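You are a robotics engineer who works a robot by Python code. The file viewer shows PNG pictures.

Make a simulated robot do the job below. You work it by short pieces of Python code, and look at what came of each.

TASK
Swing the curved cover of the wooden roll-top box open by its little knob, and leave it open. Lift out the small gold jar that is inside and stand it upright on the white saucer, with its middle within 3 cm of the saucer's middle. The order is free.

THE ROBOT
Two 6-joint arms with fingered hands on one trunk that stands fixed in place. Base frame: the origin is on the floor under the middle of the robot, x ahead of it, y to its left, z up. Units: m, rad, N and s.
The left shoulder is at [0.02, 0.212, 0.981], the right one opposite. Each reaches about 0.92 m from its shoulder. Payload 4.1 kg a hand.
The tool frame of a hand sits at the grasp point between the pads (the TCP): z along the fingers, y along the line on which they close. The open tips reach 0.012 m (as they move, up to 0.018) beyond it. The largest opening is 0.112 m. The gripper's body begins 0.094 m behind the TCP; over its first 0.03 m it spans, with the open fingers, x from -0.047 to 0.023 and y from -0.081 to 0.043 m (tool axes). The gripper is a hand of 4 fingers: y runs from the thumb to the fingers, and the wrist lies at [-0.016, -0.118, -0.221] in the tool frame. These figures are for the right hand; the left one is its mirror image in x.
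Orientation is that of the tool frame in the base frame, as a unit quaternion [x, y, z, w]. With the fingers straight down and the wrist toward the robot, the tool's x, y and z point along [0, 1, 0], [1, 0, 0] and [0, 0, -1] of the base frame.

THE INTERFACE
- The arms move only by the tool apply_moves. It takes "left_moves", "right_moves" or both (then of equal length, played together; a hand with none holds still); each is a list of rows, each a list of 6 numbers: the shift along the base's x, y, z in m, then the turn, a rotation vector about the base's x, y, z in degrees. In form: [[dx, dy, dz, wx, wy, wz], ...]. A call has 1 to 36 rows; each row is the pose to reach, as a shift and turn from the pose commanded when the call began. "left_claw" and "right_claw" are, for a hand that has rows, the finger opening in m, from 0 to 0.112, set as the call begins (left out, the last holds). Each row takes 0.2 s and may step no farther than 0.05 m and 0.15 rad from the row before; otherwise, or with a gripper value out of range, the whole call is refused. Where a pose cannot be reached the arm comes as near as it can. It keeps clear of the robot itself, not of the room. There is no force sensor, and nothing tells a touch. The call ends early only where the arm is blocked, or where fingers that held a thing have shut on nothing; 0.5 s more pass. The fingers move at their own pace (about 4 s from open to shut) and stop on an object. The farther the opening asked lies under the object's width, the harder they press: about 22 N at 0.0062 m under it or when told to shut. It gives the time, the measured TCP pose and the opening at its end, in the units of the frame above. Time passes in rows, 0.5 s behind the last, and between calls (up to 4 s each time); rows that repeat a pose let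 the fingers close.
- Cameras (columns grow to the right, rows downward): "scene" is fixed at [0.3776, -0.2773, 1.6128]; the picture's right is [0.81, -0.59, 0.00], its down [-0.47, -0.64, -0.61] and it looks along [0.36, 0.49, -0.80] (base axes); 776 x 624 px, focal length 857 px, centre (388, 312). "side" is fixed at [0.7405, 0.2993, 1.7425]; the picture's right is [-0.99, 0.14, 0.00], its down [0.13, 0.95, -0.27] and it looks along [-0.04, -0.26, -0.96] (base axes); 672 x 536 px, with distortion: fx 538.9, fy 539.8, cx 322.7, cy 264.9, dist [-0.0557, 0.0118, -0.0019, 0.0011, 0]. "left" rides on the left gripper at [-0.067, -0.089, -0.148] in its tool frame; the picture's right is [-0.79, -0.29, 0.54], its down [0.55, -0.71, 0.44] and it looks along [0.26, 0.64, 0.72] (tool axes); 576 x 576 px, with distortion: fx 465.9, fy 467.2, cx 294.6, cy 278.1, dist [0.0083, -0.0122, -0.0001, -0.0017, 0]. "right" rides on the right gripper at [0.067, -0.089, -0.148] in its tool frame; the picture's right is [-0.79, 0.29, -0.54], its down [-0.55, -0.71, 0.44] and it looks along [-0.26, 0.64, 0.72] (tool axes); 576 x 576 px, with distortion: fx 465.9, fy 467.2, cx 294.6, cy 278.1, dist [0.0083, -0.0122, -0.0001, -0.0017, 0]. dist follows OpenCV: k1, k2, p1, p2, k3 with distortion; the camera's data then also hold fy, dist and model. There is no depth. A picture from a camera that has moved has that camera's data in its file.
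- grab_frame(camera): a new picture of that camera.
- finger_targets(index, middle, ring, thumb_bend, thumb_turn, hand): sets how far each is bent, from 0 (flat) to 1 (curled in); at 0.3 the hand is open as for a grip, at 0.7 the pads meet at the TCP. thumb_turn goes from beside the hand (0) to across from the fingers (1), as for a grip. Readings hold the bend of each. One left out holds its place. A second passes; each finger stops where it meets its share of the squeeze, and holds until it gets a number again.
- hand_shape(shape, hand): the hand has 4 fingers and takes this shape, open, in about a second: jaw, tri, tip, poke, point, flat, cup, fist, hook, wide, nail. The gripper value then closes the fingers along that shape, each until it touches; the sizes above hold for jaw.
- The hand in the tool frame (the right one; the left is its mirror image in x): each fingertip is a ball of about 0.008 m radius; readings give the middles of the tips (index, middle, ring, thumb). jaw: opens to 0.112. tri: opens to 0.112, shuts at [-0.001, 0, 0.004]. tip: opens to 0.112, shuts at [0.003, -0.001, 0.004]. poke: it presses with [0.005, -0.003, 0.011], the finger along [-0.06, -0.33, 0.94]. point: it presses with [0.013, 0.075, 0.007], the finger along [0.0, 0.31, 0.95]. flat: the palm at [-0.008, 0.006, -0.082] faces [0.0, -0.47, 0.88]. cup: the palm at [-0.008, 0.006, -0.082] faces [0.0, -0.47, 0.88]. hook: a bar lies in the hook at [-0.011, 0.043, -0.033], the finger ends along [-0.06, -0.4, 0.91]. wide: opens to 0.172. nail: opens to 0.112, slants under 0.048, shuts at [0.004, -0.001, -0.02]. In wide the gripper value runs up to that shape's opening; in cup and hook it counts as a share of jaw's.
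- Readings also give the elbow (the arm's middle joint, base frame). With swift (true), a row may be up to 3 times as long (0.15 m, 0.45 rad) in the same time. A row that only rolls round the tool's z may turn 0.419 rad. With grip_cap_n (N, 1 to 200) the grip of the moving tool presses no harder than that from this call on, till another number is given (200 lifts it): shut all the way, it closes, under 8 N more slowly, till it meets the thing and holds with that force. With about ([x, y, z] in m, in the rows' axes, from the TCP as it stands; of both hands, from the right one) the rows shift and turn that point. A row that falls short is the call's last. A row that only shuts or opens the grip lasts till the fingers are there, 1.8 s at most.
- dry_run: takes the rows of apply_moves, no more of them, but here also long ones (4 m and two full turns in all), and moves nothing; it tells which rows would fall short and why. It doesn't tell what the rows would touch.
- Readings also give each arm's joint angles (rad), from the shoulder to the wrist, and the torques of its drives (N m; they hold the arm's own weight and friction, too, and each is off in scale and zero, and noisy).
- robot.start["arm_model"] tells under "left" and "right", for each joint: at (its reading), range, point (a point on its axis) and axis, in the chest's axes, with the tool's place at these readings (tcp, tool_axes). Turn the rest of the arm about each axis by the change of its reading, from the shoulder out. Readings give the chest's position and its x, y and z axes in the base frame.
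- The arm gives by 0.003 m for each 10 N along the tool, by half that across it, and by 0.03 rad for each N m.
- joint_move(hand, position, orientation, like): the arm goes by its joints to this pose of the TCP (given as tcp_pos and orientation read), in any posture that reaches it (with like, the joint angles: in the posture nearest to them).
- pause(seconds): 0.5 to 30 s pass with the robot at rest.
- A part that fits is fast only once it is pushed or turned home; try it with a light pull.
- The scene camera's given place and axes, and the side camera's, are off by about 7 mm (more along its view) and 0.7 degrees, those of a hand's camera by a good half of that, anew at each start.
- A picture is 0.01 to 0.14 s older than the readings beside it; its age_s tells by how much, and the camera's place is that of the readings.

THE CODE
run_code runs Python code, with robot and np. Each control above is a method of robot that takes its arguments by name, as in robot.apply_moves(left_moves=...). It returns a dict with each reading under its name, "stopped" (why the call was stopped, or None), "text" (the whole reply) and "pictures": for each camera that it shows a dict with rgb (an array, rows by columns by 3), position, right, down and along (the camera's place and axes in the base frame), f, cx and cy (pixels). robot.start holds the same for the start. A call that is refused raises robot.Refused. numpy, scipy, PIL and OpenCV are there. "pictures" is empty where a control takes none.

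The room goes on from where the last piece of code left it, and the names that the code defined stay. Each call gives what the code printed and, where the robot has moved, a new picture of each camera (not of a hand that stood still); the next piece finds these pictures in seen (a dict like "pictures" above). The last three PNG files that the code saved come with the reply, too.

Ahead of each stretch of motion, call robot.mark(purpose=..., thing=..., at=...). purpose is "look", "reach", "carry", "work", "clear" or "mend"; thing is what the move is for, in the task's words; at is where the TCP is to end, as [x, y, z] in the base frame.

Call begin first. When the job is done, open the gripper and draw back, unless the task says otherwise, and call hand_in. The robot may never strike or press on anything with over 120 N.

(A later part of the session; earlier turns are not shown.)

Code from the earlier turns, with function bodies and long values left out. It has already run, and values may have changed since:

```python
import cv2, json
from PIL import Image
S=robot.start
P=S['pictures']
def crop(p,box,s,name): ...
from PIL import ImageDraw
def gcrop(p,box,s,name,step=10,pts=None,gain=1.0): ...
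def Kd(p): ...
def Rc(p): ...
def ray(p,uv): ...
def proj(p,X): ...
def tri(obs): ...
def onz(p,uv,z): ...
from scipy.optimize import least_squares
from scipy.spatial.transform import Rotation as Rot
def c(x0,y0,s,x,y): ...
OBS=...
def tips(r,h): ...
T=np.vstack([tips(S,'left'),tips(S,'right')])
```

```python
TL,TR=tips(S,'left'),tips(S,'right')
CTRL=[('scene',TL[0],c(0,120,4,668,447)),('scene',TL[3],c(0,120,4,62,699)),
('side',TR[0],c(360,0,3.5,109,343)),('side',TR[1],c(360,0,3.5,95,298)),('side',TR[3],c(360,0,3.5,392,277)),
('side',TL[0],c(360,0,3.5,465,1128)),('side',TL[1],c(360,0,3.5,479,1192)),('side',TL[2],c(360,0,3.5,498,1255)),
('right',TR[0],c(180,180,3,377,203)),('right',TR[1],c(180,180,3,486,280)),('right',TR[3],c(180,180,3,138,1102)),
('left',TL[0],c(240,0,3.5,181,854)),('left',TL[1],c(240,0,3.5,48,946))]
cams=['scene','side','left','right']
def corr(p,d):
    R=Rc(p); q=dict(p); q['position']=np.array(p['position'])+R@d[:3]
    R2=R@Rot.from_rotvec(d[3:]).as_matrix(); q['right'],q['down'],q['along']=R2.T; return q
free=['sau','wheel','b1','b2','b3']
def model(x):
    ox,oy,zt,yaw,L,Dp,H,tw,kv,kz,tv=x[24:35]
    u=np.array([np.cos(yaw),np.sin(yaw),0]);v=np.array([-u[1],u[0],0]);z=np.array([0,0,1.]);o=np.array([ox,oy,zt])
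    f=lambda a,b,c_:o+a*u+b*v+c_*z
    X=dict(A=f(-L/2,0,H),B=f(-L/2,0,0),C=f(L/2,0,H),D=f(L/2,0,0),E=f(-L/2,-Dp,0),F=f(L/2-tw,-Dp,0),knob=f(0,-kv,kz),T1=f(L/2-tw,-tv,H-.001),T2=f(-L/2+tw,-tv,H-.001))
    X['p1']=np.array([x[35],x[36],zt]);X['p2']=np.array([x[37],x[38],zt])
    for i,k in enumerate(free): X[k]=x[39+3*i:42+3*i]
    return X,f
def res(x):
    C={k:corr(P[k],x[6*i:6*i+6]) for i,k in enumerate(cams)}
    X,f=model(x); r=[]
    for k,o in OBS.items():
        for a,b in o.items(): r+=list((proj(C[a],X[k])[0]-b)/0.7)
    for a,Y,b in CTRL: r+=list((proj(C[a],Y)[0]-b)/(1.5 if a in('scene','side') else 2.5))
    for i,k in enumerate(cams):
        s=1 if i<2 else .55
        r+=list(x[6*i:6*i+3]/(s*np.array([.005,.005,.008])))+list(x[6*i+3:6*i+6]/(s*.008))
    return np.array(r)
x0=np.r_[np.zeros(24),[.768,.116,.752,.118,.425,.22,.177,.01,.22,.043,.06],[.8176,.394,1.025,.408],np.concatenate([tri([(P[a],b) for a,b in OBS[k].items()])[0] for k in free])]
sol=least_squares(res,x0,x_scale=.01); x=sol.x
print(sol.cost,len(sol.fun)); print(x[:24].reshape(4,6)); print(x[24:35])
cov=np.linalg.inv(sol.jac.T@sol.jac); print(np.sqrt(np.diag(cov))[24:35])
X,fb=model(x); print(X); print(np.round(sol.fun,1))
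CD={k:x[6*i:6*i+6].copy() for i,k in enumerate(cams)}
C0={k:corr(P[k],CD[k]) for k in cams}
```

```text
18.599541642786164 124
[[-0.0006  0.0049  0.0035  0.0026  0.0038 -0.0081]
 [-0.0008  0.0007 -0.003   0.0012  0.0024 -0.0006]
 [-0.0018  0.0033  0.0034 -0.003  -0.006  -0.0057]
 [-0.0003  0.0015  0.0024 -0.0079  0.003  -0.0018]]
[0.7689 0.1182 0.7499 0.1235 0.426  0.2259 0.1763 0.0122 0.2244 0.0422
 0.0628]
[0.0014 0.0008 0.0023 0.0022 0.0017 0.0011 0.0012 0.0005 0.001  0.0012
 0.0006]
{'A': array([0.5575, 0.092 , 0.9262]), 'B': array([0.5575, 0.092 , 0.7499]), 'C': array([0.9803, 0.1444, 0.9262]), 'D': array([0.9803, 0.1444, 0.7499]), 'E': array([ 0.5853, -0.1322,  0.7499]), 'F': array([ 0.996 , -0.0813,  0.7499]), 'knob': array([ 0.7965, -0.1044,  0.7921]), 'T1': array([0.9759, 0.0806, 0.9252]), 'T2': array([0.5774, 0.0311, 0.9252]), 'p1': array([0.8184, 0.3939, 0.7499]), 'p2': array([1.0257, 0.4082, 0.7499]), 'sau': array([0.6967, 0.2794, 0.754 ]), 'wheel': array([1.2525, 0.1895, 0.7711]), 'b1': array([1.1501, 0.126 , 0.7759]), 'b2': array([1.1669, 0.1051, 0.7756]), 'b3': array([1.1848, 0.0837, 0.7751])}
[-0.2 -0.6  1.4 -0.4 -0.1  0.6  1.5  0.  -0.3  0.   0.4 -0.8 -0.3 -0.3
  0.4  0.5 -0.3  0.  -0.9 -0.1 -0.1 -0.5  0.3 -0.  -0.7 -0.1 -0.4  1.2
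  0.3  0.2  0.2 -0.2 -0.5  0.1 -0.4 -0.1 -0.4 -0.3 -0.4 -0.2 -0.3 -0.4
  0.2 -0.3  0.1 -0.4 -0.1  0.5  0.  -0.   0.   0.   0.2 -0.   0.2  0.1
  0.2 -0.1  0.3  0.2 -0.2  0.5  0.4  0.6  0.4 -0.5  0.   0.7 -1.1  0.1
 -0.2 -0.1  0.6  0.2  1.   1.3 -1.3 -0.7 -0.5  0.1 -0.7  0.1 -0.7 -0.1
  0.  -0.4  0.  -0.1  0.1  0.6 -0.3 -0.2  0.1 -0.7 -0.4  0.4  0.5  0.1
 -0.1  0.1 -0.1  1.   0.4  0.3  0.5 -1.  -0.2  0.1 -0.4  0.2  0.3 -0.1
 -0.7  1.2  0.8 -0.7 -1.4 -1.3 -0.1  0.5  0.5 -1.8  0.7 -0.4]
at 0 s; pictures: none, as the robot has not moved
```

```python
ox,oy,zt,yaw,L,Dp,H,tw,kv,kz,tv=x[24:35]
U=np.array([np.cos(yaw),np.sin(yaw),0]);V=np.array([-U[1],U[0],0]);Z=np.array([0,0,1.]);O=np.array([ox,oy,zt])
B=np.array([U,V,Z]).T
def tob(X): return (np.array(X)-O)@B
def frb(q): return O+np.array(q)@B.T
def onu(p,uv,u):
    o,v=ray(p,uv); return tob(o+v*(u-(o-O)@U)/(v@U))
cov_s=[(308,345),(340,366),(372,389),(402,414),(432,444),(459,474),(485,504),(511,535),(534,568),(553,602),(571,637),(587,672),(602,708),(613,745),(622,780),(627,815),(629,850),(626,885),(618,920),(609,950),(596,980)]
q1=np.array([onu(C0['scene'],c(560,150,4,*a),L/2-tw-.001) for a in cov_s]);print(q1)
cov_r=[(708,0),(730,38),(750,80),(765,120),(777,170),(782,220),(781,270),(772,315),(757,355),(742,386)]
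q2=np.array([onu(C0['right'],c(0,0,3,*a),L/2-tw-.001) for a in cov_r]);print(q2)
side_s=[(300,243),(380,302),(440,352),(500,413),(548,468),(605,548),(652,635),(686,735),(699,830)]
q3=np.array([onu(C0['scene'],c(560,150,4,*a),L/2) for a in side_s]);print(q3)
side_r=[(0,658),(90,715),(175,772),(250,832),(315,893),(372,958),(412,1022),(432,1075),(428,1120),(410,1155)]
q4=np.array([onu(C0['right'],c(0,0,3,*a),-L/2) for a in side_r]);print(q4)
def circ(q):
    s=least_squares(lambda a:np.hypot(q[:,1]-a[0],q[:,2]-a[1])-a[2],[-.06,.01,.15]);return s.x,np.abs(s.fun).max()
for q in (q1,q2,q3[1:],q4,np.vstack([q1,q2])):print(circ(q))
Xs,e=tri([(C0['scene'],c(560,440,7,320,345)),(C0['right'],c(156,152,7,372,398))]);print(tob(Xs),e)
print(onu(C0['scene'],c(560,440,7,320,345),0),onu(C0['scene'],c(560,440,7,383,388),0),onu(C0['right'],c(156,152,7,372,398),0),onu(C0['right'],c(156,152,7,436,425),0))
```

```text
[[ 0.1998 -0.0661  0.1623]
 [ 0.1998 -0.0768  0.1625]
 [ 0.1998 -0.0877  0.1621]
 [ 0.1998 -0.0981  0.1605]
 [ 0.1998 -0.109   0.1574]
 [ 0.1998 -0.1191  0.1537]
 [ 0.1998 -0.1288  0.1497]
 [ 0.1998 -0.1387  0.1454]
 [ 0.1998 -0.1481  0.1398]
 [ 0.1998 -0.1566  0.133 ]
 [ 0.1998 -0.165   0.1255]
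 [ 0.1998 -0.1729  0.1176]
 [ 0.1998 -0.1808  0.1091]
 [ 0.1998 -0.188   0.0992]
 [ 0.1998 -0.1945  0.0894]
 [ 0.1998 -0.2001  0.0785]
 [ 0.1998 -0.2051  0.0667]
 [ 0.1998 -0.209   0.0534]
 [ 0.1998 -0.2118  0.0385]
 [ 0.1998 -0.2138  0.0248]
 [ 0.1998 -0.2148  0.0098]]
[[ 0.1998 -0.1231  0.1517]
 [ 0.1998 -0.1368  0.1451]
 [ 0.1998 -0.151   0.1363]
 [ 0.1998 -0.1637  0.1265]
 [ 0.1998 -0.1781  0.1118]
 [ 0.1998 -0.1908  0.0942]
 [ 0.1998 -0.2021  0.0738]
 [ 0.1998 -0.2099  0.0518]
 [ 0.1998 -0.2146  0.0289]
 [ 0.1998 -0.2172  0.009 ]]
[[ 0.213  -0.0482  0.1795]
 [ 0.213  -0.0757  0.1775]
 [ 0.213  -0.0965  0.1743]
 [ 0.213  -0.1182  0.1677]
 [ 0.213  -0.1361  0.1605]
 [ 0.213  -0.159   0.1472]
 [ 0.213  -0.1803  0.1295]
 [ 0.213  -0.2006  0.1043]
 [ 0.213  -0.2159  0.0751]]
[[-0.213  -0.0931  0.1749]
 [-0.213  -0.1106  0.1712]
 [-0.213  -0.1284  0.1664]
 [-0.213  -0.146   0.158 ]
 [-0.213  -0.1634  0.1465]
 [-0.213  -0.1817  0.1302]
 [-0.213  -0.1989  0.1082]
 [-0.213  -0.2124  0.0841]
 [-0.213  -0.2209  0.0549]
 [-0.213  -0.2252  0.0246]]
(array([-0.0673,  0.0164,  0.1468]), np.float64(0.0009068368664000015))
(array([-0.0589,  0.0081,  0.1577]), np.float64(0.0006582062528935895))
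(array([-0.0629,  0.012 ,  0.1658]), np.float64(0.0005244450843359949))
(array([-0.0722,  0.0241,  0.1525]), np.float64(0.0005859079734566175))
(array([-0.0653,  0.0138,  0.1497]), np.float64(0.0023068753591976576))
[ 0.0006 -0.2133  0.0387] [array([0.1, 0.4]), array([-0.1, -0.4])]
[ 0.     -0.2132  0.0405] [ 0.     -0.2243  0.0431] [ 0.     -0.2136  0.0389] [ 0.     -0.2244  0.0414]
at 0 s; pictures: none, as the robot has not moved
```

```python
from scipy.spatial.transform import Slerp
AM=S['arm_model'];CH=np.array([0,0,0.9805])
def fk(h,q):
    m=AM[h];R=np.eye(3);t=np.zeros(3);pts=[]
    for i in range(7):
        p=np.array(m['point'][i]);a=np.array(m['axis'][i]);pts.append(R@p+t+CH)
        if np.linalg.norm(a)<.5: continue
        Ri=Rot.from_rotvec(a/np.linalg.norm(a)*(q[i]-m['at'][i])).as_matrix()
        t=t+R@(p-Ri@p);R=R@Ri
    return R@np.array(m['tcp'])+t+CH,R@np.array(m['tool_axes']).T,np.array(pts)
idx=[0,1,3,4,5,6]
def ik(h,p,R,q0):
    rg=np.array(AM[h]['range'])[idx]
    def f(y):
        q=np.zeros(7);q[idx]=y;a,b,_=fk(h,q)
        return np.r_[a-p,.2*Rot.from_matrix(b@R.T).as_rotvec()]
    s=least_squares(f,np.clip(np.array(q0)[idx],rg[:,0]+1e-4,rg[:,1]-1e-4),bounds=(rg[:,0],rg[:,1]));q=np.zeros(7);q[idx]=s.x
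    return q,np.linalg.norm(s.fun)
rad=np.radians
HV,HZ=-0.063,0.012
KR=np.hypot(kv+HV,kz-HZ);TH0=np.degrees(np.arctan2(kz-HZ,kv+HV));print(KR,TH0)
def nrm(th): return -V*np.cos(rad(th))+Z*np.sin(rad(th))
def knob(th,r=None): return frb([0,HV,HZ])+(KR if r is None else r)*nrm(th)
def Rk(a,rho,phi):
    z=-nrm(a);y=U;R=np.array([np.cross(y,z),y,z]).T
    return R@Rot.from_euler('z',-rho,degrees=True).as_matrix()@Rot.from_euler('x',-phi,degrees=True).as_matrix()
G=np.array([-.0015,.001,.0035])
for rho,phi,d0,d1 in[(10,10,14,14),(10,10,14,0),(15,12,14,5),(20,12,14,14),(20,10,14,0),(25,12,12,5)]:
    q=S['right_joint angles'];print(rho,phi,d0,d1)
    for th in np.linspace(TH0,86,5):
        R=Rk(th+d0+(d1-d0)*(th-TH0)/(86-TH0),rho,phi);q,e=ik('right',knob(th)-R@G,R,q);print('  ',round(th),q,round(e,4),fk('right',q)[2][5],fk('right',q)[2][3])
print([tob(onz(C0['scene'],a,zt)) for a in[(635,552),(680,501),(775,393)]])
```

```text
0.1641592719840072 10.606480480147146
10 10 14 14
   11 [ 0.2463  1.6145  0.      0.4398 -1.7648 -0.9236  2.1618] 0.0026 [ 0.6672 -0.32    0.8381] [ 0.3791 -0.2787  0.9002]
   29 [ 0.1337  1.2555  0.      0.9447 -1.7997 -0.6358  1.904 ] 0.0 [ 0.6654 -0.2781  0.9501] [ 0.3819 -0.2854  1.0398]
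   48 [ 0.0117  1.1242  0.      0.9937 -2.2489 -0.4019  2.1766] 0.0 [ 0.6559 -0.2008  1.0426] [ 0.3714 -0.2597  1.0993]
   67 [-0.1023  1.0879  0.      0.9254 -2.8623 -0.3342  2.6136] 0.0203 [ 0.6339 -0.1197  1.0874] [ 0.3647 -0.2269  1.1248]
   86 [-0.1928  1.0462  0.      1.118  -2.8623 -0.0646  2.4124] 0.069 [ 0.6005 -0.0626  1.0801] [ 0.3541 -0.2038  1.1485]
10 10 14 0
   11 [ 0.2463  1.6145  0.      0.4398 -1.7648 -0.9236  2.1618] 0.0026 [ 0.6672 -0.32    0.8381] [ 0.3791 -0.2787  0.9002]
   29 [ 0.1447  1.2781  0.      0.9229 -1.7643 -0.6796  1.9133] 0.0 [ 0.6662 -0.2842  0.9392] [ 0.383  -0.2865  1.0306]
   48 [ 0.0281  1.1349  0.      1.0272 -2.0138 -0.4505  2.0237] 0.0 [ 0.6581 -0.219   1.0255] [ 0.3726 -0.2638  1.0938]
   67 [-0.0848  1.1336  0.      0.8147 -2.8083 -0.4484  2.6896] 0.0 [ 0.6473 -0.1316  1.0886] [ 0.3713 -0.2266  1.1079]
   86 [-0.1746  1.0867  0.      0.9758 -2.8623 -0.2434  2.5985] 0.0397 [ 0.6194 -0.0745  1.09  ] [ 0.3611 -0.2038  1.1337]
15 12 14 5
   11 [ 0.2477  1.6375  0.      0.4386 -1.6712 -0.957   2.0307] 0.0034 [ 0.6637 -0.3208  0.8228] [ 0.3777 -0.276   0.8921]
   29 [ 0.1475  1.2865  0.      0.9374 -1.6728 -0.7194  1.7529] 0.0 [ 0.6642 -0.2879  0.9283] [ 0.3835 -0.2865  1.0273]
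   48 [ 0.0234  1.1283  0.      1.068  -1.867  -0.4604  1.7908] 0.0 [ 0.6561 -0.2225  1.0192] [ 0.3718 -0.263   1.0966]
   67 [-0.0859  1.1163  0.      0.8828 -2.6942 -0.3952  2.4725] 0.0 [ 0.645  -0.133   1.0858] [ 0.3691 -0.2285  1.1137]
   86 [-0.1824  1.0856  0.      0.9801 -2.8623 -0.2331  2.4795] 0.0374 [ 0.6176 -0.07    1.0911] [ 0.3605 -0.2014  1.1349]
20 12 14 14
   11 [ 0.2505  1.6511  0.      0.4374 -1.6214 -0.9972  1.934 ] 0.0096 [ 0.6611 -0.3221  0.8133] [ 0.3766 -0.275   0.8871]
   29 [ 0.1607  1.3285  0.      0.8416 -1.7426 -0.7802  1.7481] 0.0 [ 0.6704 -0.2928  0.9259] [ 0.3853 -0.2861  1.011 ]
   48 [ 0.0327  1.1504  0.      0.9919 -2.0039 -0.5086  1.8158] 0.0 [ 0.6617 -0.2225  1.0246] [ 0.3745 -0.2635  1.0881]
   67 [-0.0975  1.1542  0.      0.7473 -2.8482 -0.5058  2.4926] 0.0 [ 0.6495 -0.1244  1.0951] [ 0.3734 -0.2197  1.1026]
   86 [-0.1894  1.08    0.      0.9959 -2.8623 -0.2255  2.3145] 0.0495 [ 0.6147 -0.0661  1.0917] [ 0.3592 -0.2     1.1375]
20 10 14 0
   11 [ 0.2522  1.6419  0.      0.4381 -1.6577 -0.999   1.9584] 0.0135 [ 0.6623 -0.3233  0.819 ] [ 0.377  -0.2768  0.8901]
   29 [ 0.1803  1.4078  0.      0.6696 -1.8393 -0.8575  1.9132] 0.0 [ 0.6778 -0.2994  0.9196] [ 0.3871 -0.2832  0.9806]
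   48 [ 0.0635  1.2047  0.      0.8953 -2.0097 -0.6219  1.9071] 0.0 [ 0.6702 -0.2387  1.0109] [ 0.3798 -0.2674  1.066 ]
   67 [-0.0565  1.1679  0.      0.7847 -2.5524 -0.5327  2.323 ] 0.0 [ 0.6598 -0.1544  1.0801] [ 0.3761 -0.2316  1.0931]
   86 [-0.1684  1.1491  0.      0.7925 -2.8623 -0.442   2.4955] 0.0236 [ 0.6366 -0.0794  1.1006] [ 0.3695 -0.197   1.1129]
25 12 12 5
   11 [ 0.2536  1.6728  0.      0.4353 -1.5523 -1.0488  1.8481] 0.0176 [ 0.657  -0.3226  0.7986] [ 0.3749 -0.2729  0.8794]
   29 [ 0.192   1.4704  0.      0.5736 -1.7975 -0.9289  1.8513] 0.0 [ 0.6786 -0.305   0.9036] [ 0.3871 -0.2794  0.9571]
   48 [ 0.07    1.2162  0.      0.8952 -1.9349 -0.6631  1.7605] 0.0 [ 0.6711 -0.2448  1.0024] [ 0.3808 -0.2683  1.0612]
   67 [-0.0551  1.1644  0.      0.8095 -2.4732 -0.5314  2.1501] 0.0 [ 0.6603 -0.1576  1.0776] [ 0.3757 -0.2325  1.0941]
   86 [-0.1737  1.1534  0.      0.7798 -2.8623 -0.4556  2.382 ] 0.0229 [ 0.6366 -0.0765  1.1025] [ 0.3697 -0.1946  1.1121]
[array([-0.0121, -0.2726,  0.    ]), array([ 0.07  , -0.2705,  0.    ]), array([ 0.2669, -0.2653,  0.    ])]
at 0 s; pictures: none, as the robot has not moved
```

```python
for rho,phi,d0,d1 in[(0,10,14,14),(10,10,14,14),(10,10,14,0),(5,15,14,5),(10,15,14,5),(15,15,14,5),(10,20,14,14),(10,20,14,0)]:
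    q=[.2,1.5,0,.7,1.38,.9,-1];print(rho,phi,d0,d1)
    for th in np.linspace(TH0,86,5):
        R=Rk(th+d0+(d1-d0)*(th-TH0)/(86-TH0),rho,phi);q,e=ik('right',knob(th)-R@G,R,q);print('  ',round(th),q,round(e,4),fk('right',q)[2][5],fk('right',q)[2][3])
```

```text
0 10 14 14
   11 [ 0.1459  1.5929  0.      0.0445  0.945   0.9199 -0.2489] 0.0044 [ 0.6583 -0.3083  0.8629] [ 0.3874 -0.2473  0.9202]
   29 [-0.001   1.4914  0.      0.0349  0.5291  0.9219 -0.0886] 0.011 [ 0.6743 -0.2656  0.9722] [ 0.3939 -0.2092  0.9743]
   48 [-0.1846  1.4455  0.      0.0349  0.0701  0.9346  0.1003] 0.0159 [ 0.671  -0.1805  1.064 ] [ 0.3875 -0.151   1.0139]
   67 [-0.368   1.471   0.      0.0349 -0.3792  0.9606  0.2763] 0.0094 [ 0.6477 -0.0699  1.1159] [ 0.369  -0.0858  1.0275]
   86 [-0.5114  1.392   0.      0.4101 -0.8793  0.8633  0.5858] 0.0004 [0.6199 0.0448 1.1256] [ 0.3451 -0.051   1.0717]
10 10 14 14
   11 [ 0.1796  1.6174  0.      0.0349  1.1052  0.9561 -0.4867] 0.0126 [ 0.653  -0.3138  0.8413] [ 0.3842 -0.2556  0.9075]
   29 [ 0.0419  1.5     0.      0.0349  0.7159  0.9437 -0.3523] 0.0045 [ 0.6721 -0.2804  0.9507] [ 0.3935 -0.2232  0.9658]
   48 [-0.1393  1.4372  0.      0.0349  0.2694  0.9393 -0.1735] 0.0119 [ 0.6733 -0.2039  1.0483] [ 0.3901 -0.1678  1.0111]
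   67 [-0.3303  1.447   0.      0.0349 -0.1876  0.9485  0.0103] 0.0079 [ 0.6541 -0.097   1.1104] [ 0.3737 -0.1014  1.0314]
   86 [-0.4885  1.3721  0.      0.3826 -0.687   0.8245  0.299 ] 0.0009 [0.6273 0.0189 1.1299] [ 0.3486 -0.0609  1.076 ]
10 10 14 0
   11 [ 0.1796  1.6174  0.      0.0349  1.1052  0.9561 -0.4867] 0.0126 [ 0.653  -0.3138  0.8413] [ 0.3842 -0.2556  0.9075]
   29 [ 0.0601  1.5085  0.      0.0349  0.7824  0.949  -0.363 ] 0.0031 [ 0.6708 -0.2859  0.9396] [ 0.3931 -0.2285  0.9605]
   48 [-0.0978  1.4407  0.      0.0349  0.413   0.9414 -0.2037] 0.0113 [ 0.6747 -0.2228  1.03  ] [ 0.392  -0.1818  1.0045]
   67 [-0.2725  1.4308  0.      0.0349  0.0218  0.9374 -0.0297] 0.0104 [ 0.6621 -0.1318  1.0951] [ 0.3799 -0.1229  1.03  ]
   86 [-0.4337  1.479   0.      0.0349 -0.3512  0.9375  0.1305] 0.0006 [ 0.6355 -0.0295  1.1234] [ 0.3594 -0.0636  1.0325]
5 15 14 5
   11 [ 0.1765  1.5136  0.      0.2774  1.1899  0.8347 -0.5794] 0.0 [ 0.6489 -0.3061  0.8424] [ 0.3879 -0.2684  0.9439]
   29 [ 0.0489  1.2438  0.      0.6392  1.0111  0.5992 -0.6645] 0.0 [ 0.644  -0.266   0.9428] [ 0.3837 -0.2578  1.0544]
   48 [-0.1347  1.1097  0.      0.8226  0.5359  0.3684 -0.3761] 0.0 [ 0.6354 -0.1975  1.0262] [ 0.3664 -0.2134  1.1216]
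   67 [-0.2905  1.0467  0.      1.1264 -0.7768  0.1573  0.7716] 0.0 [ 0.6242 -0.1071  1.0845] [ 0.3462 -0.1734  1.1594]
   86 [-0.4252  1.1259  0.      1.0238 -1.1725  0.4239  1.0082] 0.0 [ 0.6113 -0.0034  1.1124] [ 0.3403 -0.1193  1.1499]
10 15 14 5
   11 [ 0.188   1.6334  0.      0.035   1.173   0.9224 -0.5395] 0.0016 [ 0.6507 -0.3108  0.8295] [ 0.3827 -0.2563  0.9009]
   29 [ 0.0642  1.5173  0.      0.0349  0.8191  0.9086 -0.4087] 0.0154 [ 0.6705 -0.2844  0.9323] [ 0.3929 -0.2288  0.9569]
   48 [-0.1033  1.4463  0.      0.0349  0.4044  0.8971 -0.2296] 0.024 [ 0.6749 -0.2185  1.0282] [ 0.3919 -0.1792  1.0033]
   67 [-0.2881  1.441   0.      0.0349 -0.0359  0.8951 -0.032 ] 0.0226 [ 0.6607 -0.1212  1.0958] [ 0.3784 -0.1163  1.0284]
   86 [-0.4533  1.4989  0.      0.0349 -0.4466  0.9022  0.1416] 0.0113 [ 0.631  -0.0132  1.1213] [ 0.3561 -0.0548  1.0277]
15 15 14 5
   11 [ 0.2041  1.6455  0.      0.0349  1.2517  0.9496 -0.6548] 0.0076 [ 0.6477 -0.3125  0.8187] [ 0.3808 -0.2601  0.8948]
   29 [ 0.0858  1.5253  0.      0.0349  0.9129  0.9318 -0.5375] 0.0102 [ 0.6688 -0.2903  0.9206] [ 0.3921 -0.2353  0.9514]
   48 [-0.0777  1.4466  0.      0.0349  0.513   0.9129 -0.3708] 0.0199 [ 0.6753 -0.2293  1.0176] [ 0.3927 -0.1881  0.9999]
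   67 [-0.2633  1.4318  0.      0.0349  0.0787  0.9013 -0.1784] 0.0199 [ 0.6635 -0.1356  1.0893] [ 0.3808 -0.1259  1.0285]
   86 [-0.4341  1.4826  0.      0.0349 -0.337   0.8994 -0.0001] 0.0099 [ 0.6358 -0.0283  1.1204] [ 0.3593 -0.063   1.0312]
10 20 14 14
   11 [ 0.2077  1.488   0.      0.4125  1.438   0.8186 -0.8878] 0.0 [ 0.6361 -0.3006  0.8199] [ 0.3859 -0.2825  0.949 ]
   29 [ 0.0811  1.2266  0.      0.7218  1.2767  0.5809 -1.017 ] 0.0 [ 0.6316 -0.2641  0.9254] [ 0.3815 -0.2708  1.0563]
   48 [-0.1146  1.0859  0.      0.8777  0.8194  0.3047 -0.7764] 0.0 [ 0.6231 -0.1957  1.0134] [ 0.364  -0.2232  1.1269]
   67 [-0.1308  1.0351  0.      1.1272 -2.7617 -0.0559  2.5139] 0.0015 [ 0.6122 -0.1015  1.0757] [ 0.3558 -0.2248  1.1448]
   86 [-0.3989  1.0928  0.      1.1563 -1.5903  0.372   1.2379] 0.0 [0.5981 0.0046 1.1017] [ 0.34   -0.1329  1.1573]
10 20 14 0
   11 [ 0.2077  1.488   0.      0.4125  1.438   0.8186 -0.8878] 0.0 [ 0.6361 -0.3006  0.8199] [ 0.3859 -0.2825  0.949 ]
   29 [ 0.098   1.246   0.      0.7013  1.3218  0.6186 -1.0107] 0.0 [ 0.6321 -0.2688  0.9157] [ 0.3826 -0.2743  1.0475]
   48 [-0.0663  1.1061  0.      0.841   1.0179  0.3848 -0.884 ] 0.0 [ 0.6249 -0.2104  0.9976] [ 0.3683 -0.2362  1.1146]
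   67 [-0.2744  1.0463  0.      1.0295  0.1047  0.115  -0.1155] 0.0 [ 0.615  -0.1307  1.0583] [ 0.3477 -0.1784  1.1577]
   86 [-0.3027  1.0503  0.      1.2233 -1.8866  0.1668  1.6766] 0.0 [ 0.6033 -0.0372  1.0923] [ 0.3455 -0.1691  1.1597]
at 0 s; pictures: none, as the robot has not moved
```

```python
def ik(h,p,R,q0):
    rg=np.array(AM[h]['range'])[idx].copy();rg[2,0]=0.44
    def f(y):
        q=np.zeros(7);q[idx]=y;a,b,_=fk(h,q)
        return np.r_[a-p,.2*Rot.from_matrix(b@R.T).as_rotvec()]
    q0=np.array(q0,float);q0[3]=max(q0[3],.6)
    s=least_squares(f,np.clip(q0[idx],rg[:,0]+1e-4,rg[:,1]-1e-4),bounds=(rg[:,0],rg[:,1]));q=np.zeros(7);q[idx]=s.x
    return q,np.linalg.norm(s.fun)
for rho,p0,p1,d0,d1 in[(0,12,12,14,14),(0,14,12,14,10),(-5,12,10,16,10),(-10,10,10,16,10),(-10,12,10,16,16),(0,16,12,14,5),(5,17,13,14,8)]:
    q=[.2,1.3,0,.9,1.38,.9,-1];print(rho,p0,p1,d0,d1)
    for s in np.linspace(0,1,7):
        th=TH0+s*(86-TH0)
        R=Rk(th+d0+(d1-d0)*s,rho,p0+(p1-p0)*s);q,e=ik('right',knob(th)-R@G,R,q);print('  ',round(th),q,round(e,4),fk('right',q)[2][5])
```

```text
0 12 12 14 14
   11 [ 0.1554  1.4221  0.      0.44    1.1376  0.765  -0.5258] 0.0088 [ 0.6449 -0.3011  0.8619]
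   23 [ 0.0606  1.3079  0.      0.5248  0.8851  0.6679 -0.4354] 0.0 [ 0.6535 -0.2775  0.9325]
   36 [-0.0597  1.182   0.      0.6999  0.5953  0.4998 -0.3022] 0.0 [ 0.6479 -0.2332  0.997 ]
   48 [-0.1926  1.1094  0.      0.8566  0.0947  0.3564  0.0664] 0.0 [ 0.6408 -0.1759  1.0503]
   61 [-0.2949  1.0768  0.      1.0234 -0.6616  0.3025  0.7005] 0.0 [ 0.6324 -0.1086  1.0897]
   73 [-0.3902  1.122   0.      0.9783 -1.0131  0.4714  0.9264] 0.0 [ 0.6232 -0.0344  1.1134]
   86 [-0.4964  1.2619  0.      0.7405 -1.0733  0.713   0.8307] 0.0 [0.6136 0.0432 1.1204]
0 14 12 14 10
   11 [ 0.1579  1.427   0.      0.44    1.1651  0.7525 -0.5499] 0.004 [ 0.6443 -0.2997  0.8583]
   23 [ 0.0669  1.2868  0.      0.5841  0.9615  0.6272 -0.5095] 0.0 [ 0.6476 -0.2756  0.9277]
   36 [-0.0502  1.172   0.      0.7292  0.6745  0.4725 -0.3659] 0.0 [ 0.6436 -0.2344  0.9909]
   48 [-0.1818  1.1034  0.      0.8669  0.1847  0.3352  0.0008] 0.0 [ 0.638  -0.1806  1.0441]
   61 [-0.2847  1.0687  0.      1.0392 -0.5999  0.263   0.6709] 0.0 [ 0.6312 -0.1168  1.0846]
   73 [-0.3755  1.1052  0.      1.0085 -0.9882  0.4194  0.9431] 0.0 [ 0.6235 -0.0456  1.1108]
   86 [-0.4809  1.2293  0.      0.7925 -1.0442  0.657   0.862 ] 0.0 [0.6153 0.0296 1.1212]
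-5 12 10 16 10
   11 [ 0.1248  1.4053  0.      0.44    0.9979  0.7254 -0.368 ] 0.0039 [ 0.6499 -0.2956  0.8795]
   23 [ 0.0295  1.2762  0.      0.5798  0.7648  0.6075 -0.2858] 0.0 [ 0.6527 -0.2676  0.9471]
   36 [-0.0877  1.171   0.      0.7315  0.4362  0.4673 -0.0898] 0.0 [ 0.6483 -0.2235  1.0076]
   48 [-0.2085  1.1101  0.      0.8764 -0.078   0.3636  0.3099] 0.0 [ 0.6425 -0.1676  1.0576]
   61 [-0.3048  1.0941  0.      0.9754 -0.6647  0.3788  0.7881] 0.0 [ 0.6356 -0.1024  1.095 ]
   73 [-0.4024  1.1542  0.      0.8863 -0.9168  0.5573  0.9236] 0.0 [ 0.6278 -0.0307  1.1179]
   86 [-0.5077  1.3593  0.      0.4904 -0.9245  0.8446  0.7518] 0.0 [0.6197 0.0445 1.1253]
-10 10 10 16 10
   11 [ 0.1019  1.3932  0.      0.44    0.8711  0.7214 -0.1954] 0.0063 [ 0.6536 -0.2923  0.8938]
   23 [ 0.0046  1.2831  0.      0.5515  0.607   0.6261 -0.0743] 0.0 [ 0.6583 -0.2623  0.9603]
   36 [-0.1116  1.1759  0.      0.7266  0.2632  0.4845  0.1395] 0.0 [ 0.6524 -0.2152  1.019 ]
   48 [-0.2254  1.1162  0.      0.8815 -0.252   0.3978  0.5433] 0.0 [ 0.6452 -0.1568  1.0665]
   61 [-0.3198  1.11    0.      0.9482 -0.7459  0.4522  0.9292] 0.0 [ 0.6368 -0.0898  1.1007]
   73 [-0.4188  1.1822  0.      0.8367 -0.9527  0.6379  1.0139] 0.0 [ 0.6278 -0.0171  1.1201]
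   86 [-0.5202  1.3946  0.      0.44   -0.9788  0.9024  0.8449] 0.0019 [0.6161 0.0569 1.1226]
-10 12 10 16 16
   11 [ 0.1019  1.3961  0.      0.44    0.8843  0.7041 -0.2076] 0.0012 [ 0.6534 -0.2909  0.8918]
   23 [-0.003   1.2486  0.      0.6348  0.6274  0.5488 -0.1146] 0.0 [ 0.6518 -0.2565  0.9608]
   36 [-0.1269  1.1505  0.      0.8031  0.1999  0.4062  0.1769] 0.0 [ 0.6468 -0.2072  1.0207]
   48 [-0.2367  1.0945  0.      0.977  -0.463   0.331   0.7196] 0.0 [ 0.6403 -0.1459  1.0684]
   61 [-0.3296  1.1046  0.      0.996  -0.9208  0.456   1.0565] 0.0 [ 0.6327 -0.0757  1.1018]
   73 [-0.436   1.2022  0.      0.8256 -1.044   0.6853  1.0385] 0.0 [0.6245 0.0003 1.1191]
   86 [-0.5362  1.4174  0.      0.44   -1.0762  0.9342  0.8536] 0.0048 [0.6099 0.075  1.1163]
0 16 12 14 5
   11 [ 0.1607  1.4264  0.      0.4534  1.2029  0.7353 -0.587 ] 0.0 [ 0.6427 -0.2978  0.8548]
   23 [ 0.0745  1.271   0.      0.6335  1.0449  0.5952 -0.5868] 0.0 [ 0.6418 -0.2737  0.9224]
   36 [-0.038   1.1651  0.      0.7525  0.7676  0.4536 -0.4389] 0.0 [ 0.6393 -0.236   0.9839]
   48 [-0.1671  1.1001  0.      0.8682  0.3042  0.3242 -0.0881] 0.0 [ 0.6354 -0.1863  1.0367]
   61 [-0.2745  1.0648  0.      1.034  -0.4617  0.235   0.5735] 0.0 [ 0.6301 -0.1266  1.0783]
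   73 [-0.3582  1.0889  0.      1.036  -0.9385  0.3593  0.9444] 0.0 [ 0.624  -0.0593  1.1068]
   86 [-0.4613  1.1953  0.      0.8449 -0.9992  0.5884  0.8881] 0.0 [0.6174 0.0127 1.121 ]
5 17 13 14 8
   11 [ 0.1834  1.4495  0.      0.44    1.3106  0.7756 -0.7332] 0.0018 [ 0.6395 -0.3003  0.8399]
   23 [ 0.0999  1.2937  0.      0.6065  1.1518  0.6449 -0.7443] 0.0 [ 0.6413 -0.2796  0.9095]
   36 [-0.0114  1.1771  0.      0.7302  0.9049  0.4948 -0.6406] 0.0 [ 0.6389 -0.2431  0.9739]
   48 [-0.1448  1.1056  0.      0.8354  0.4841  0.3526 -0.3434] 0.0 [ 0.635  -0.1938  1.0294]
   61 [-0.2694  1.0688  0.      0.9917 -0.2408  0.2364  0.2701] 0.0 [ 0.6297 -0.1337  1.0734]
   73 [-0.3501  1.0794  0.      1.0574 -0.92    0.3066  0.8352] 0.0 [ 0.6234 -0.0654  1.1039]
   86 [-0.4547  1.1788  0.      0.8821 -1.0058  0.5382  0.8023] 0.0 [0.6165 0.0082 1.1194]
at 0 s; pictures: none, as the robot has not moved
```

```python
R0=Rk(TH0+15,-8,17)
robot.mark(purpose='reach',thing='little knob of the roll-top cover',at=list(map(float,knob(TH0)-R0@G)))
r=robot.hand_shape(shape='tri',hand='right');print(r['text'])
```

```text
time_s: 0.9
left_tcp_pos: [0.4505, 0.2299, 1.0846]
left_orientation: [0.697, 0.717, 0.001, -0.001]
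left_width: 0.1114
left_shape: jaw
left_bend: [0.3, 0.3, 0.3, 0.3, 0.97]
left_fingertips: [[-0.013, 0.0633, 0.0043], [0.0106, 0.0641, 0.004], [0.0349, 0.0644, 0.0001], [0.0007, -0.0643, 0.0017]]
left_joint angles: [-0.389, -0.009, 0.0, 2.058, -0.829, 0.74, 0.833]
left_joint torques: [-2.93, -5.95, 0.0, -7.03, -1.28, -0.65, 0.09]
left_elbow: [0.0508, 0.3268, 1.3358]
right_tcp_pos: [0.5173, -0.1485, 1.0476]
right_orientation: [0.696, 0.718, 0.0, 0.001]
right_width: 0.1119
right_shape: tri
right_bend: [0.3, 0.3, 0.89, 0.3, 0.97]
right_fingertips: [[0.012, 0.0624, 0.0043], [-0.0108, 0.0643, 0.0047], [-0.028, -0.0183, -0.037], [0.0002, -0.0638, 0.0024]]
right_joint angles: [-0.445, 0.241, 0.0, 1.965, -0.949, 0.648, 0.997]
right_joint torques: [-4.85, -9.42, -0.32, -6.62, -1.15, -0.46, 0.14]
right_elbow: [0.1326, -0.2829, 1.332]
chest position: [0.0003, 0.0006, 0.9798]
chest axes: [[1.0, 0.0, 0.0], [0.0, 1.0, 0.0], [0.0, 0.0, 1.0]]
at 1 s; pictures: scene, side
```

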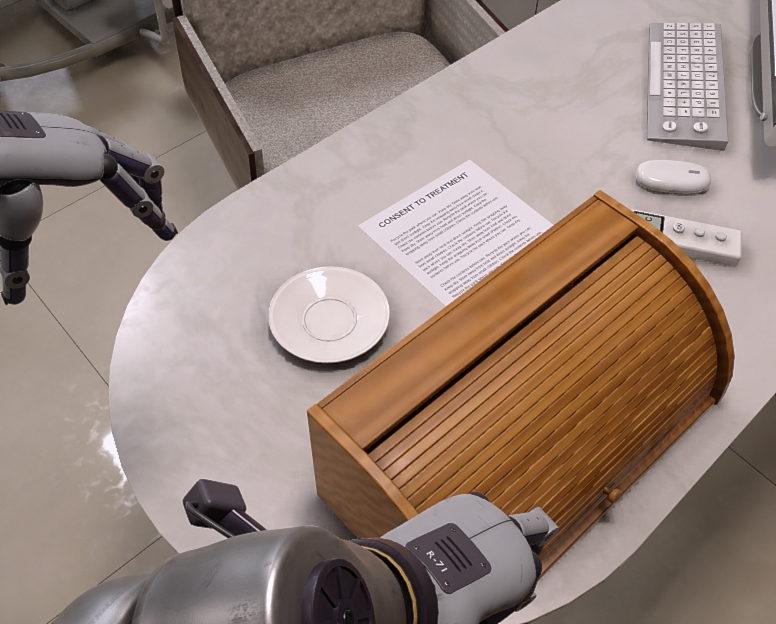

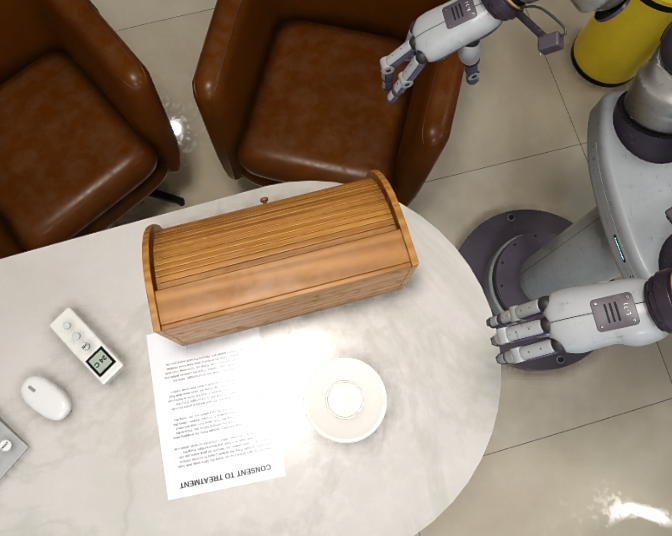

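```python
last=r
def pose(r,h): return np.array(r[h+'_tcp_pos']),Rot.from_quat(r[h+'_orientation']).as_matrix()
CMD={h:pose(r,h) for h in('left','right')}
def rows(h,poses):
    p0,R0_=CMD[h]
    return [[float(v) for v in np.r_[p-p0,np.degrees(Rot.from_matrix(R@R0_.T).as_rotvec())]] for p,R in poses]
def steps(h,poses):
    a=[CMD[h]]+list(poses)
    return max(np.linalg.norm(a[i+1][0]-a[i][0]) for i in range(len(poses))),max(Rot.from_matrix(a[i+1][1]@a[i][1].T).magnitude() for i in range(len(poses)))
def show(r,h):
    p,R=pose(r,h)
    print('t',r['time_s'],'stopped',r['stopped'],'tcp',p,'err',p-CMD[h][0],'rot err',np.degrees(Rot.from_matrix(R@CMD[h][1].T).as_rotvec()),'w',r[h+'_width'])
    print(' tips',r[h+'_fingertips'],r[h+'_bend']);print(' q',r[h+'_joint angles'],'tau',r[h+'_joint torques'])
def go(h,poses,claw=None,**kw):
    global last
    a={h+'_moves':rows(h,poses)}
    if claw is not None:a[h+'_claw']=claw
    r=robot.apply_moves(**a,**kw);CMD[h]=poses[-1];last=r;show(r,h)
    if r['stopped']:print(r['text'])
    return r
def ease(n):
    s=np.arange(1,n+1)/n;return .5*s+.5*(3*s**2-2*s**3) if n<6 else .2*s+.8*(3*s**2-2*s**3)
def bez(pts,s):
    pts=[np.array(p,float) for p in pts]
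    while len(pts)>1:pts=[a*(1-s)+b*s for a,b in zip(pts[:-1],pts[1:])]
    return pts[0]
def path(start,via,p1,R1,n):
    sl=Slerp([0,1],Rot.from_matrix([start[1],R1]))
    return [(bez([start[0]]+list(via)+[p1],s),sl(min(s,1)).as_matrix()) for s in ease(n)]
def chk(h,poses,q=None,every=1):
    q=last[h+'_joint angles'] if q is None else q
    for i,(p,R) in enumerate(poses):
        q,e=ik(h,p,R,q)
        if i%every==0 or i==len(poses)-1:print(i,tob(p),np.round(q,2),round(e,4),'wr',fk(h,q)[2][5])
    return q
pg=knob(TH0)-R0@G
print('ring knuckle, palm, camera',[tob(pg+R0@np.array(a)) for a in([-.047,.025,-.02],[-.052,.02,-.075],[.067,-.089,-.148])])
pre=pg-R0[:,2]*.04+np.array([-.004,0,.004])
ps=path(CMD['right'],[[.70,-.20,.95]],pre,R0,15)
print(steps('right',ps));chk('right',ps+[(pg,R0)])
print(robot.dry_run(right_moves=rows('right',ps+[(pg,R0)]))['text'])
```

```text
ring knuckle, palm, camera [array([ 0.0096, -0.2714,  0.0123]), array([-0.0118, -0.3184,  0.0326]), array([-0.1196, -0.2941,  0.171 ])]
(np.float64(0.03328056663786708), 0.10502221638500182)
0 [-0.2744 -0.2371  0.2931] [-0.42  0.26  0.    1.95 -0.94  0.61  0.99] 0.0 wr [ 0.4072 -0.1759  1.2633]
1 [-0.26   -0.2428  0.2848] [-0.37  0.28  0.    1.93 -0.91  0.55  0.97] 0.0 wr [ 0.421  -0.1889  1.2531]
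2 [-0.2407 -0.25    0.2731] [-0.32  0.32  0.    1.89 -0.86  0.48  0.93] 0.0 wr [ 0.4393 -0.206   1.2382]
3 [-0.218  -0.2577  0.2586] [-0.26  0.38  0.    1.83 -0.76  0.4   0.85] 0.0 wr [ 0.4605 -0.2256  1.2186]
4 [-0.193  -0.2649  0.2416] [-0.2   0.45  0.    1.75 -0.58  0.33  0.69] 0.0 wr [ 0.4834 -0.246   1.1944]
5 [-0.1671 -0.2711  0.2225] [-0.15  0.53  0.    1.63 -0.28  0.31  0.44] 0.0 wr [ 0.5066 -0.2657  1.1659]
6 [-0.1413 -0.2755  0.2019] [-0.09  0.62  0.    1.47  0.06  0.33  0.14] 0.0 wr [ 0.5291 -0.2835  1.1338]
7 [-0.1166 -0.2779  0.1805] [-0.03  0.72  0.    1.33  0.35  0.37 -0.09] 0.0 wr [ 0.55   -0.2983  1.0988]
8 [-0.0937 -0.2783  0.1587] [ 0.02  0.81  0.    1.2   0.58  0.42 -0.26] 0.0 wr [ 0.5688 -0.3095  1.0623]
9 [-0.0731 -0.2767  0.1374] [ 0.07  0.91  0.    1.09  0.76  0.47 -0.37] 0.0 wr [ 0.5851 -0.3169  1.0256]
10 [-0.0554 -0.2736  0.1173] [ 0.1   1.    0.    0.98  0.89  0.52 -0.44] 0.0 wr [ 0.5987 -0.3208  0.9905]
11 [-0.0408 -0.2695  0.0994] [ 0.13  1.09  0.    0.88  0.99  0.56 -0.48] 0.0 wr [ 0.6095 -0.3219  0.9587]
12 [-0.0295 -0.2654  0.0844] [ 0.15  1.16  0.    0.8   1.06  0.6  -0.5 ] 0.0 wr [ 0.6176 -0.3212  0.9321]
13 [-0.0216 -0.2618  0.0734] [ 0.16  1.22  0.    0.74  1.1   0.62 -0.5 ] 0.0 wr [ 0.6231 -0.3197  0.9123]
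14 [-0.0173 -0.2596  0.0671] [ 0.16  1.25  0.    0.7   1.13  0.63 -0.5 ] 0.0 wr [ 0.626  -0.3185  0.9012]
15 [-0.0018 -0.2263  0.0451] [ 0.12  1.34  0.    0.6   1.11  0.6  -0.46] 0.0 wr [ 0.6373 -0.2835  0.8792]
every row is in reach
right fingertips at the last pose, as now bent (base frame): [[0.858, -0.11, 0.804], [0.857, -0.121, 0.784], [0.767, -0.147, 0.788], [0.732, -0.092, 0.794]]
at 1 s; pictures: scene, side
```

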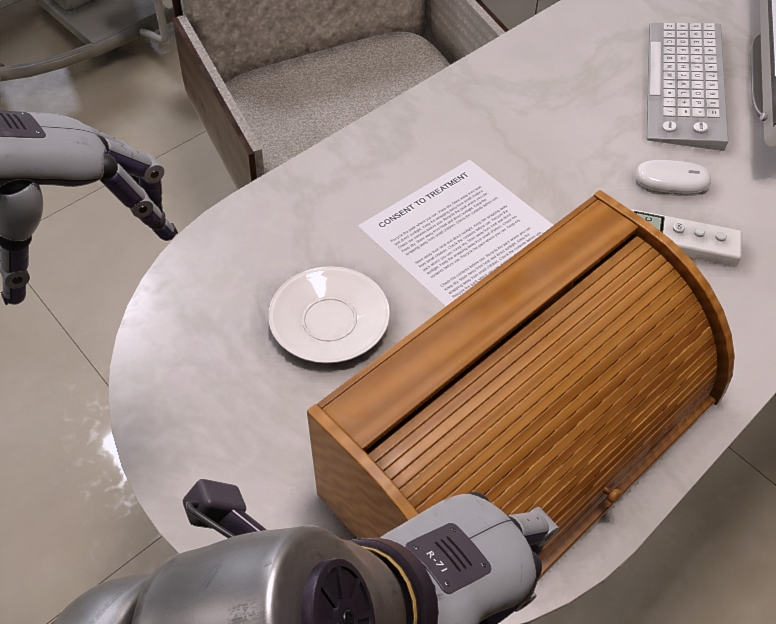

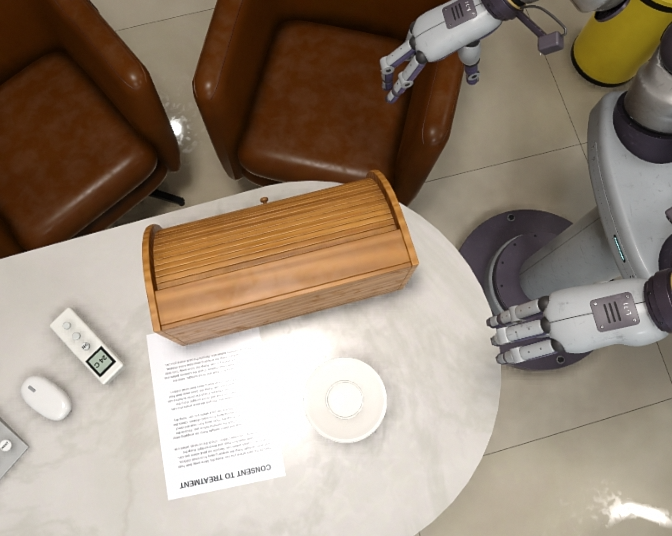

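```python
robot.mark(purpose='reach',thing='little knob of the roll-top cover',at=list(map(float,pg)))
r=go('right',ps,claw=0.03)
```

```text
t 4.3 stopped None tcp [ 0.7823 -0.1428  0.8187] err [-0.0014 -0.0012  0.0017] rot err [ 0.0341 -0.1483  0.101 ] w 0.0275
 tips [[0.0082, 0.0223, 0.0043], [-0.0113, 0.0232, 0.0038], [-0.0265, -0.0211, -0.0446], [0.0, -0.0232, 0.0042]] [0.59, 0.6, 0.94, 0.61, 1.0]
 q [0.164, 1.248, 0.0, 0.698, 1.131, 0.635, -0.504] tau [-9.11, -23.38, -0.31, -5.74, 0.71, 0.28, 0.03]
at 4 s; pictures: scene, right, side
```

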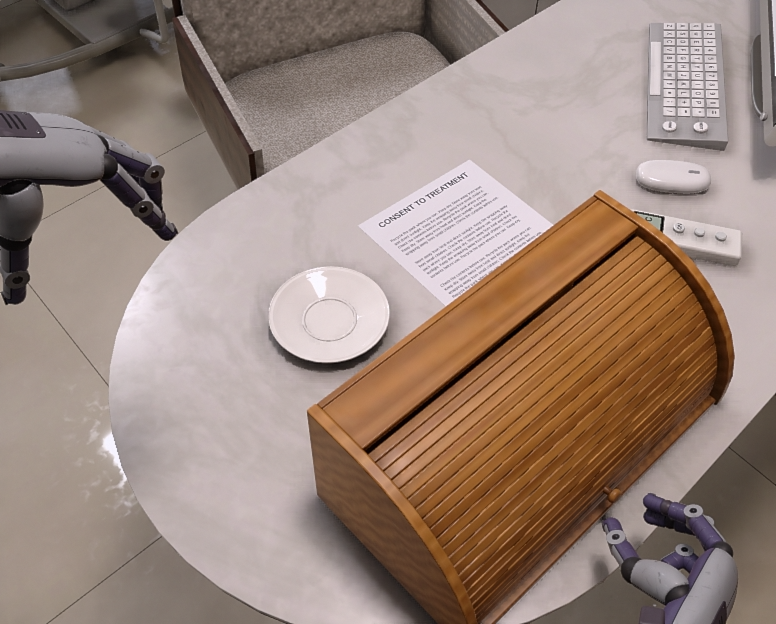

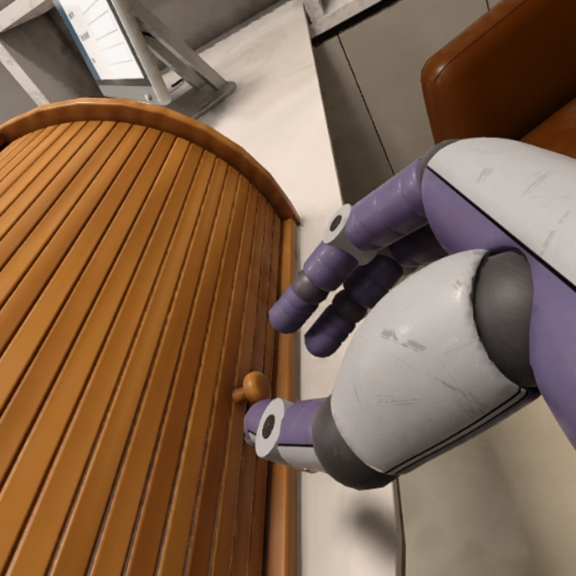

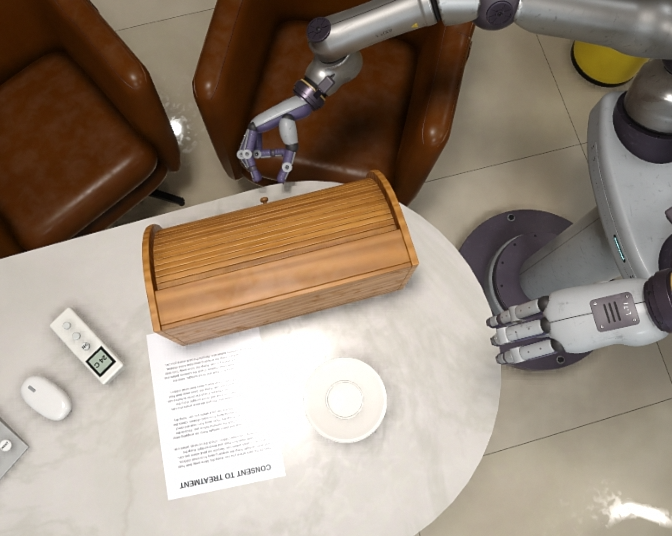

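```python
P1=dict(seen);r1=r
C1={k:corr(P1[k],CD[k]) for k in P1}
T=np.vstack([tips(r,'right'),knob(TH0),Xs])
gcrop(P1['right'],(220,280,360,470),6,'a.png',20,pts=proj(C1['right'],T),gain=1.4)
gcrop(P1['scene'],(580,465,700,565),8,'b.png',20,pts=proj(C1['scene'],T),gain=1.4)
gcrop(P1['side'],(225,135,310,220),10,'c.png',10,pts=proj(C1['side'],T),gain=1.4)
print(proj(C1['right'],X['F']))
```

```text
[[296.8851 226.602 ]]
at 4 s; pictures: a.png, b.png, c.png
```

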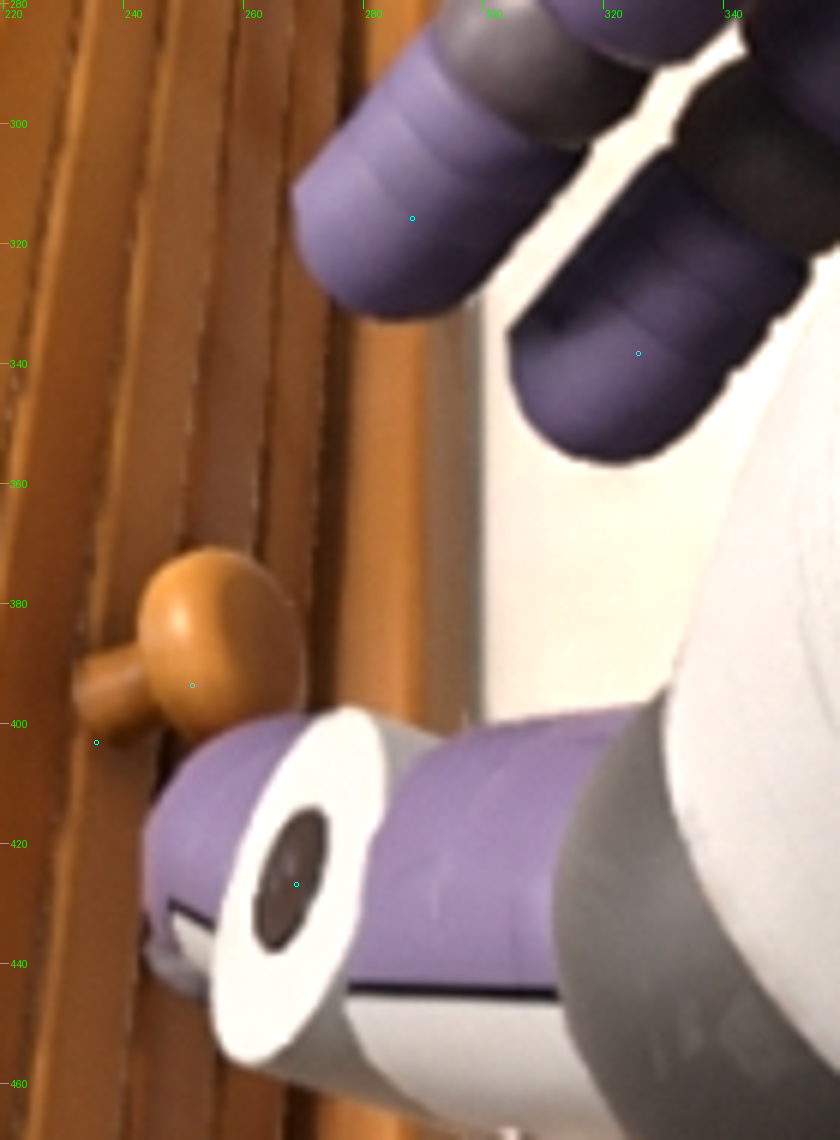

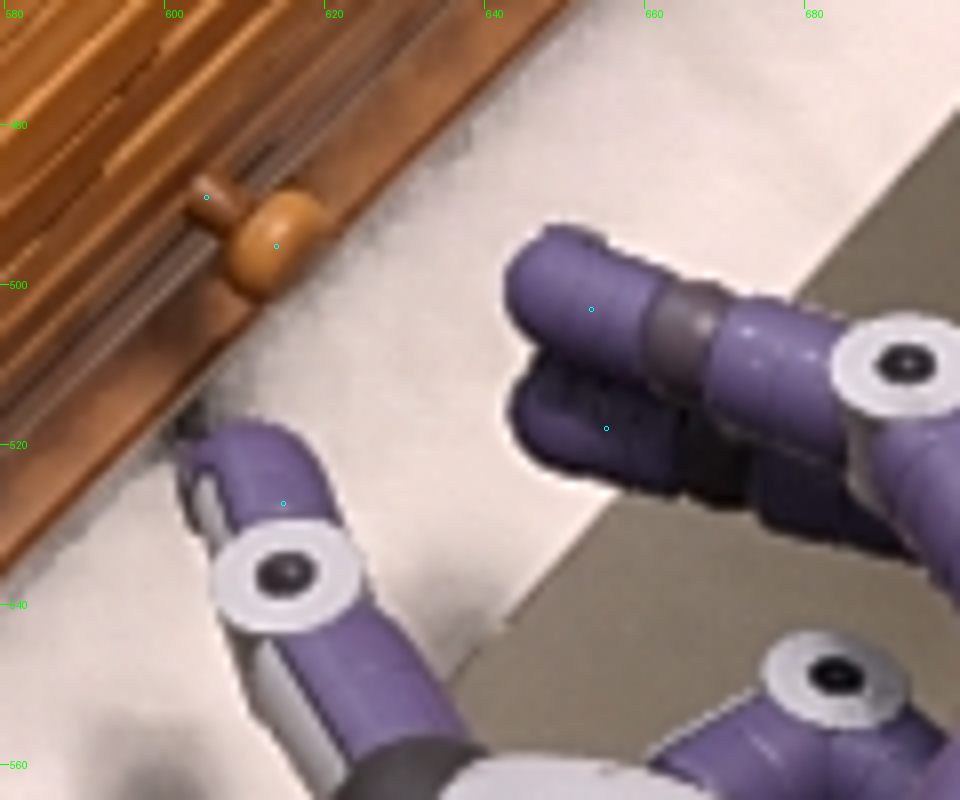

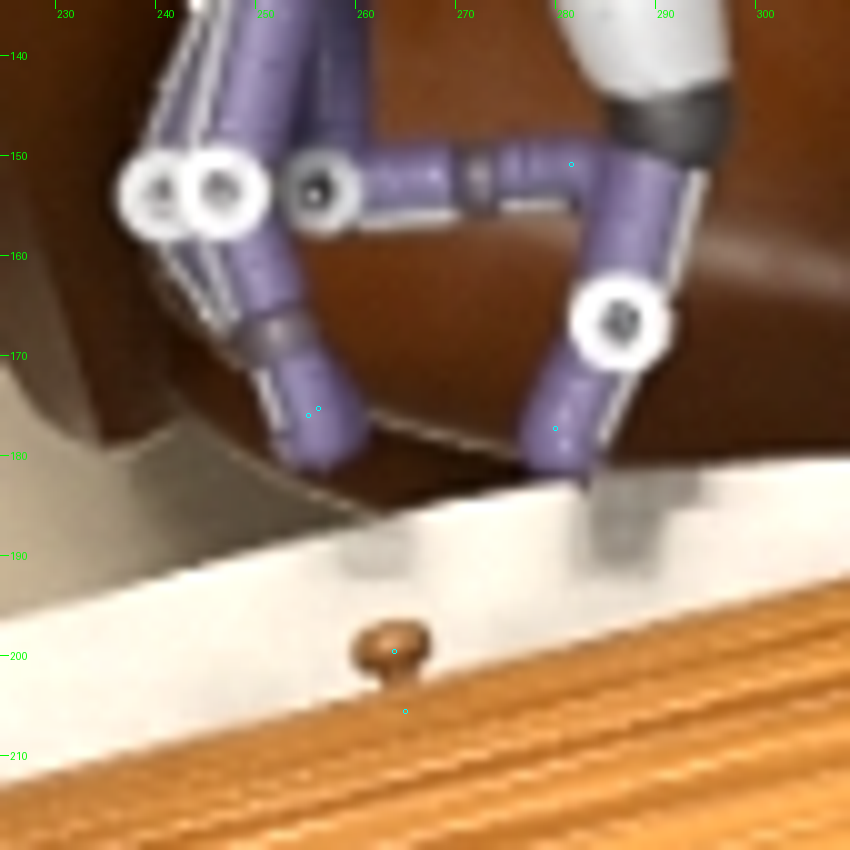

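```python
T1=tips(r1,'right')
CTRL1=[('scene',T1[0],c(580,465,8,562,287)),('scene',T1[1],c(580,465,8,570,413)),('scene',T1[3],c(580,465,8,258,484)),
('side',T1[0],c(225,135,10,322,426)),('side',T1[3],c(225,135,10,560,437)),
('right',T1[0],c(220,280,6,402,213)),('right',T1[1],c(220,280,6,617,356)),('right',T1[3],c(220,280,6,285,853))]
def res2(x):
    C={k:corr(P1[k],x[6*i:6*i+6]) for i,k in enumerate(cams) if k in P1}
    X,f=model(x);r=list(res(x))
    for a,Y,b in CTRL1:r+=list((proj(C[a],Y)[0]-b)/(1.0 if a in('scene','side') else 2.0))
    r+=list((proj(C['right'],X['knob'])[0]-c(220,280,6,222,648))/1.2)
    r+=list((proj(C['right'],X['F'])[0]-[297,225.5])/1.5)
    return np.array(r)
sol=least_squares(res2,x,x_scale=.01);x2=sol.x
print(sol.cost,x2[:24].reshape(4,6),x2[24:35],np.round(sol.fun[-20:],1))
X2,_=model(x2);print(X2['knob'],X2['knob']-X['knob'],X2['sau'])
```

```text
28.424162332257712 [[ 0.0007  0.0052 -0.0015  0.0024  0.0045 -0.0078]
 [-0.0002  0.0005 -0.0065  0.0018 -0.0001  0.0009]
 [-0.0018  0.0033  0.0026 -0.0019 -0.0055 -0.0058]
 [-0.0004  0.0017  0.0014 -0.009   0.0075 -0.0029]] [0.7711 0.1171 0.7479 0.1227 0.4288 0.2271 0.1772 0.0123 0.2259 0.0431
 0.0632] [ 0.3  1.   1.1  0.1 -0.1  0.5 -0.2 -0.3  0.6 -0.1 -0.1 -0.1  0.8 -0.9
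  0.1  1.6 -0.   0.8  1.2 -0.7]
[ 0.7988 -0.1071  0.791 ] [ 0.0022 -0.0026 -0.0011] [0.6986 0.2793 0.7517]
at 4 s; pictures: none, as the robot has not moved
```

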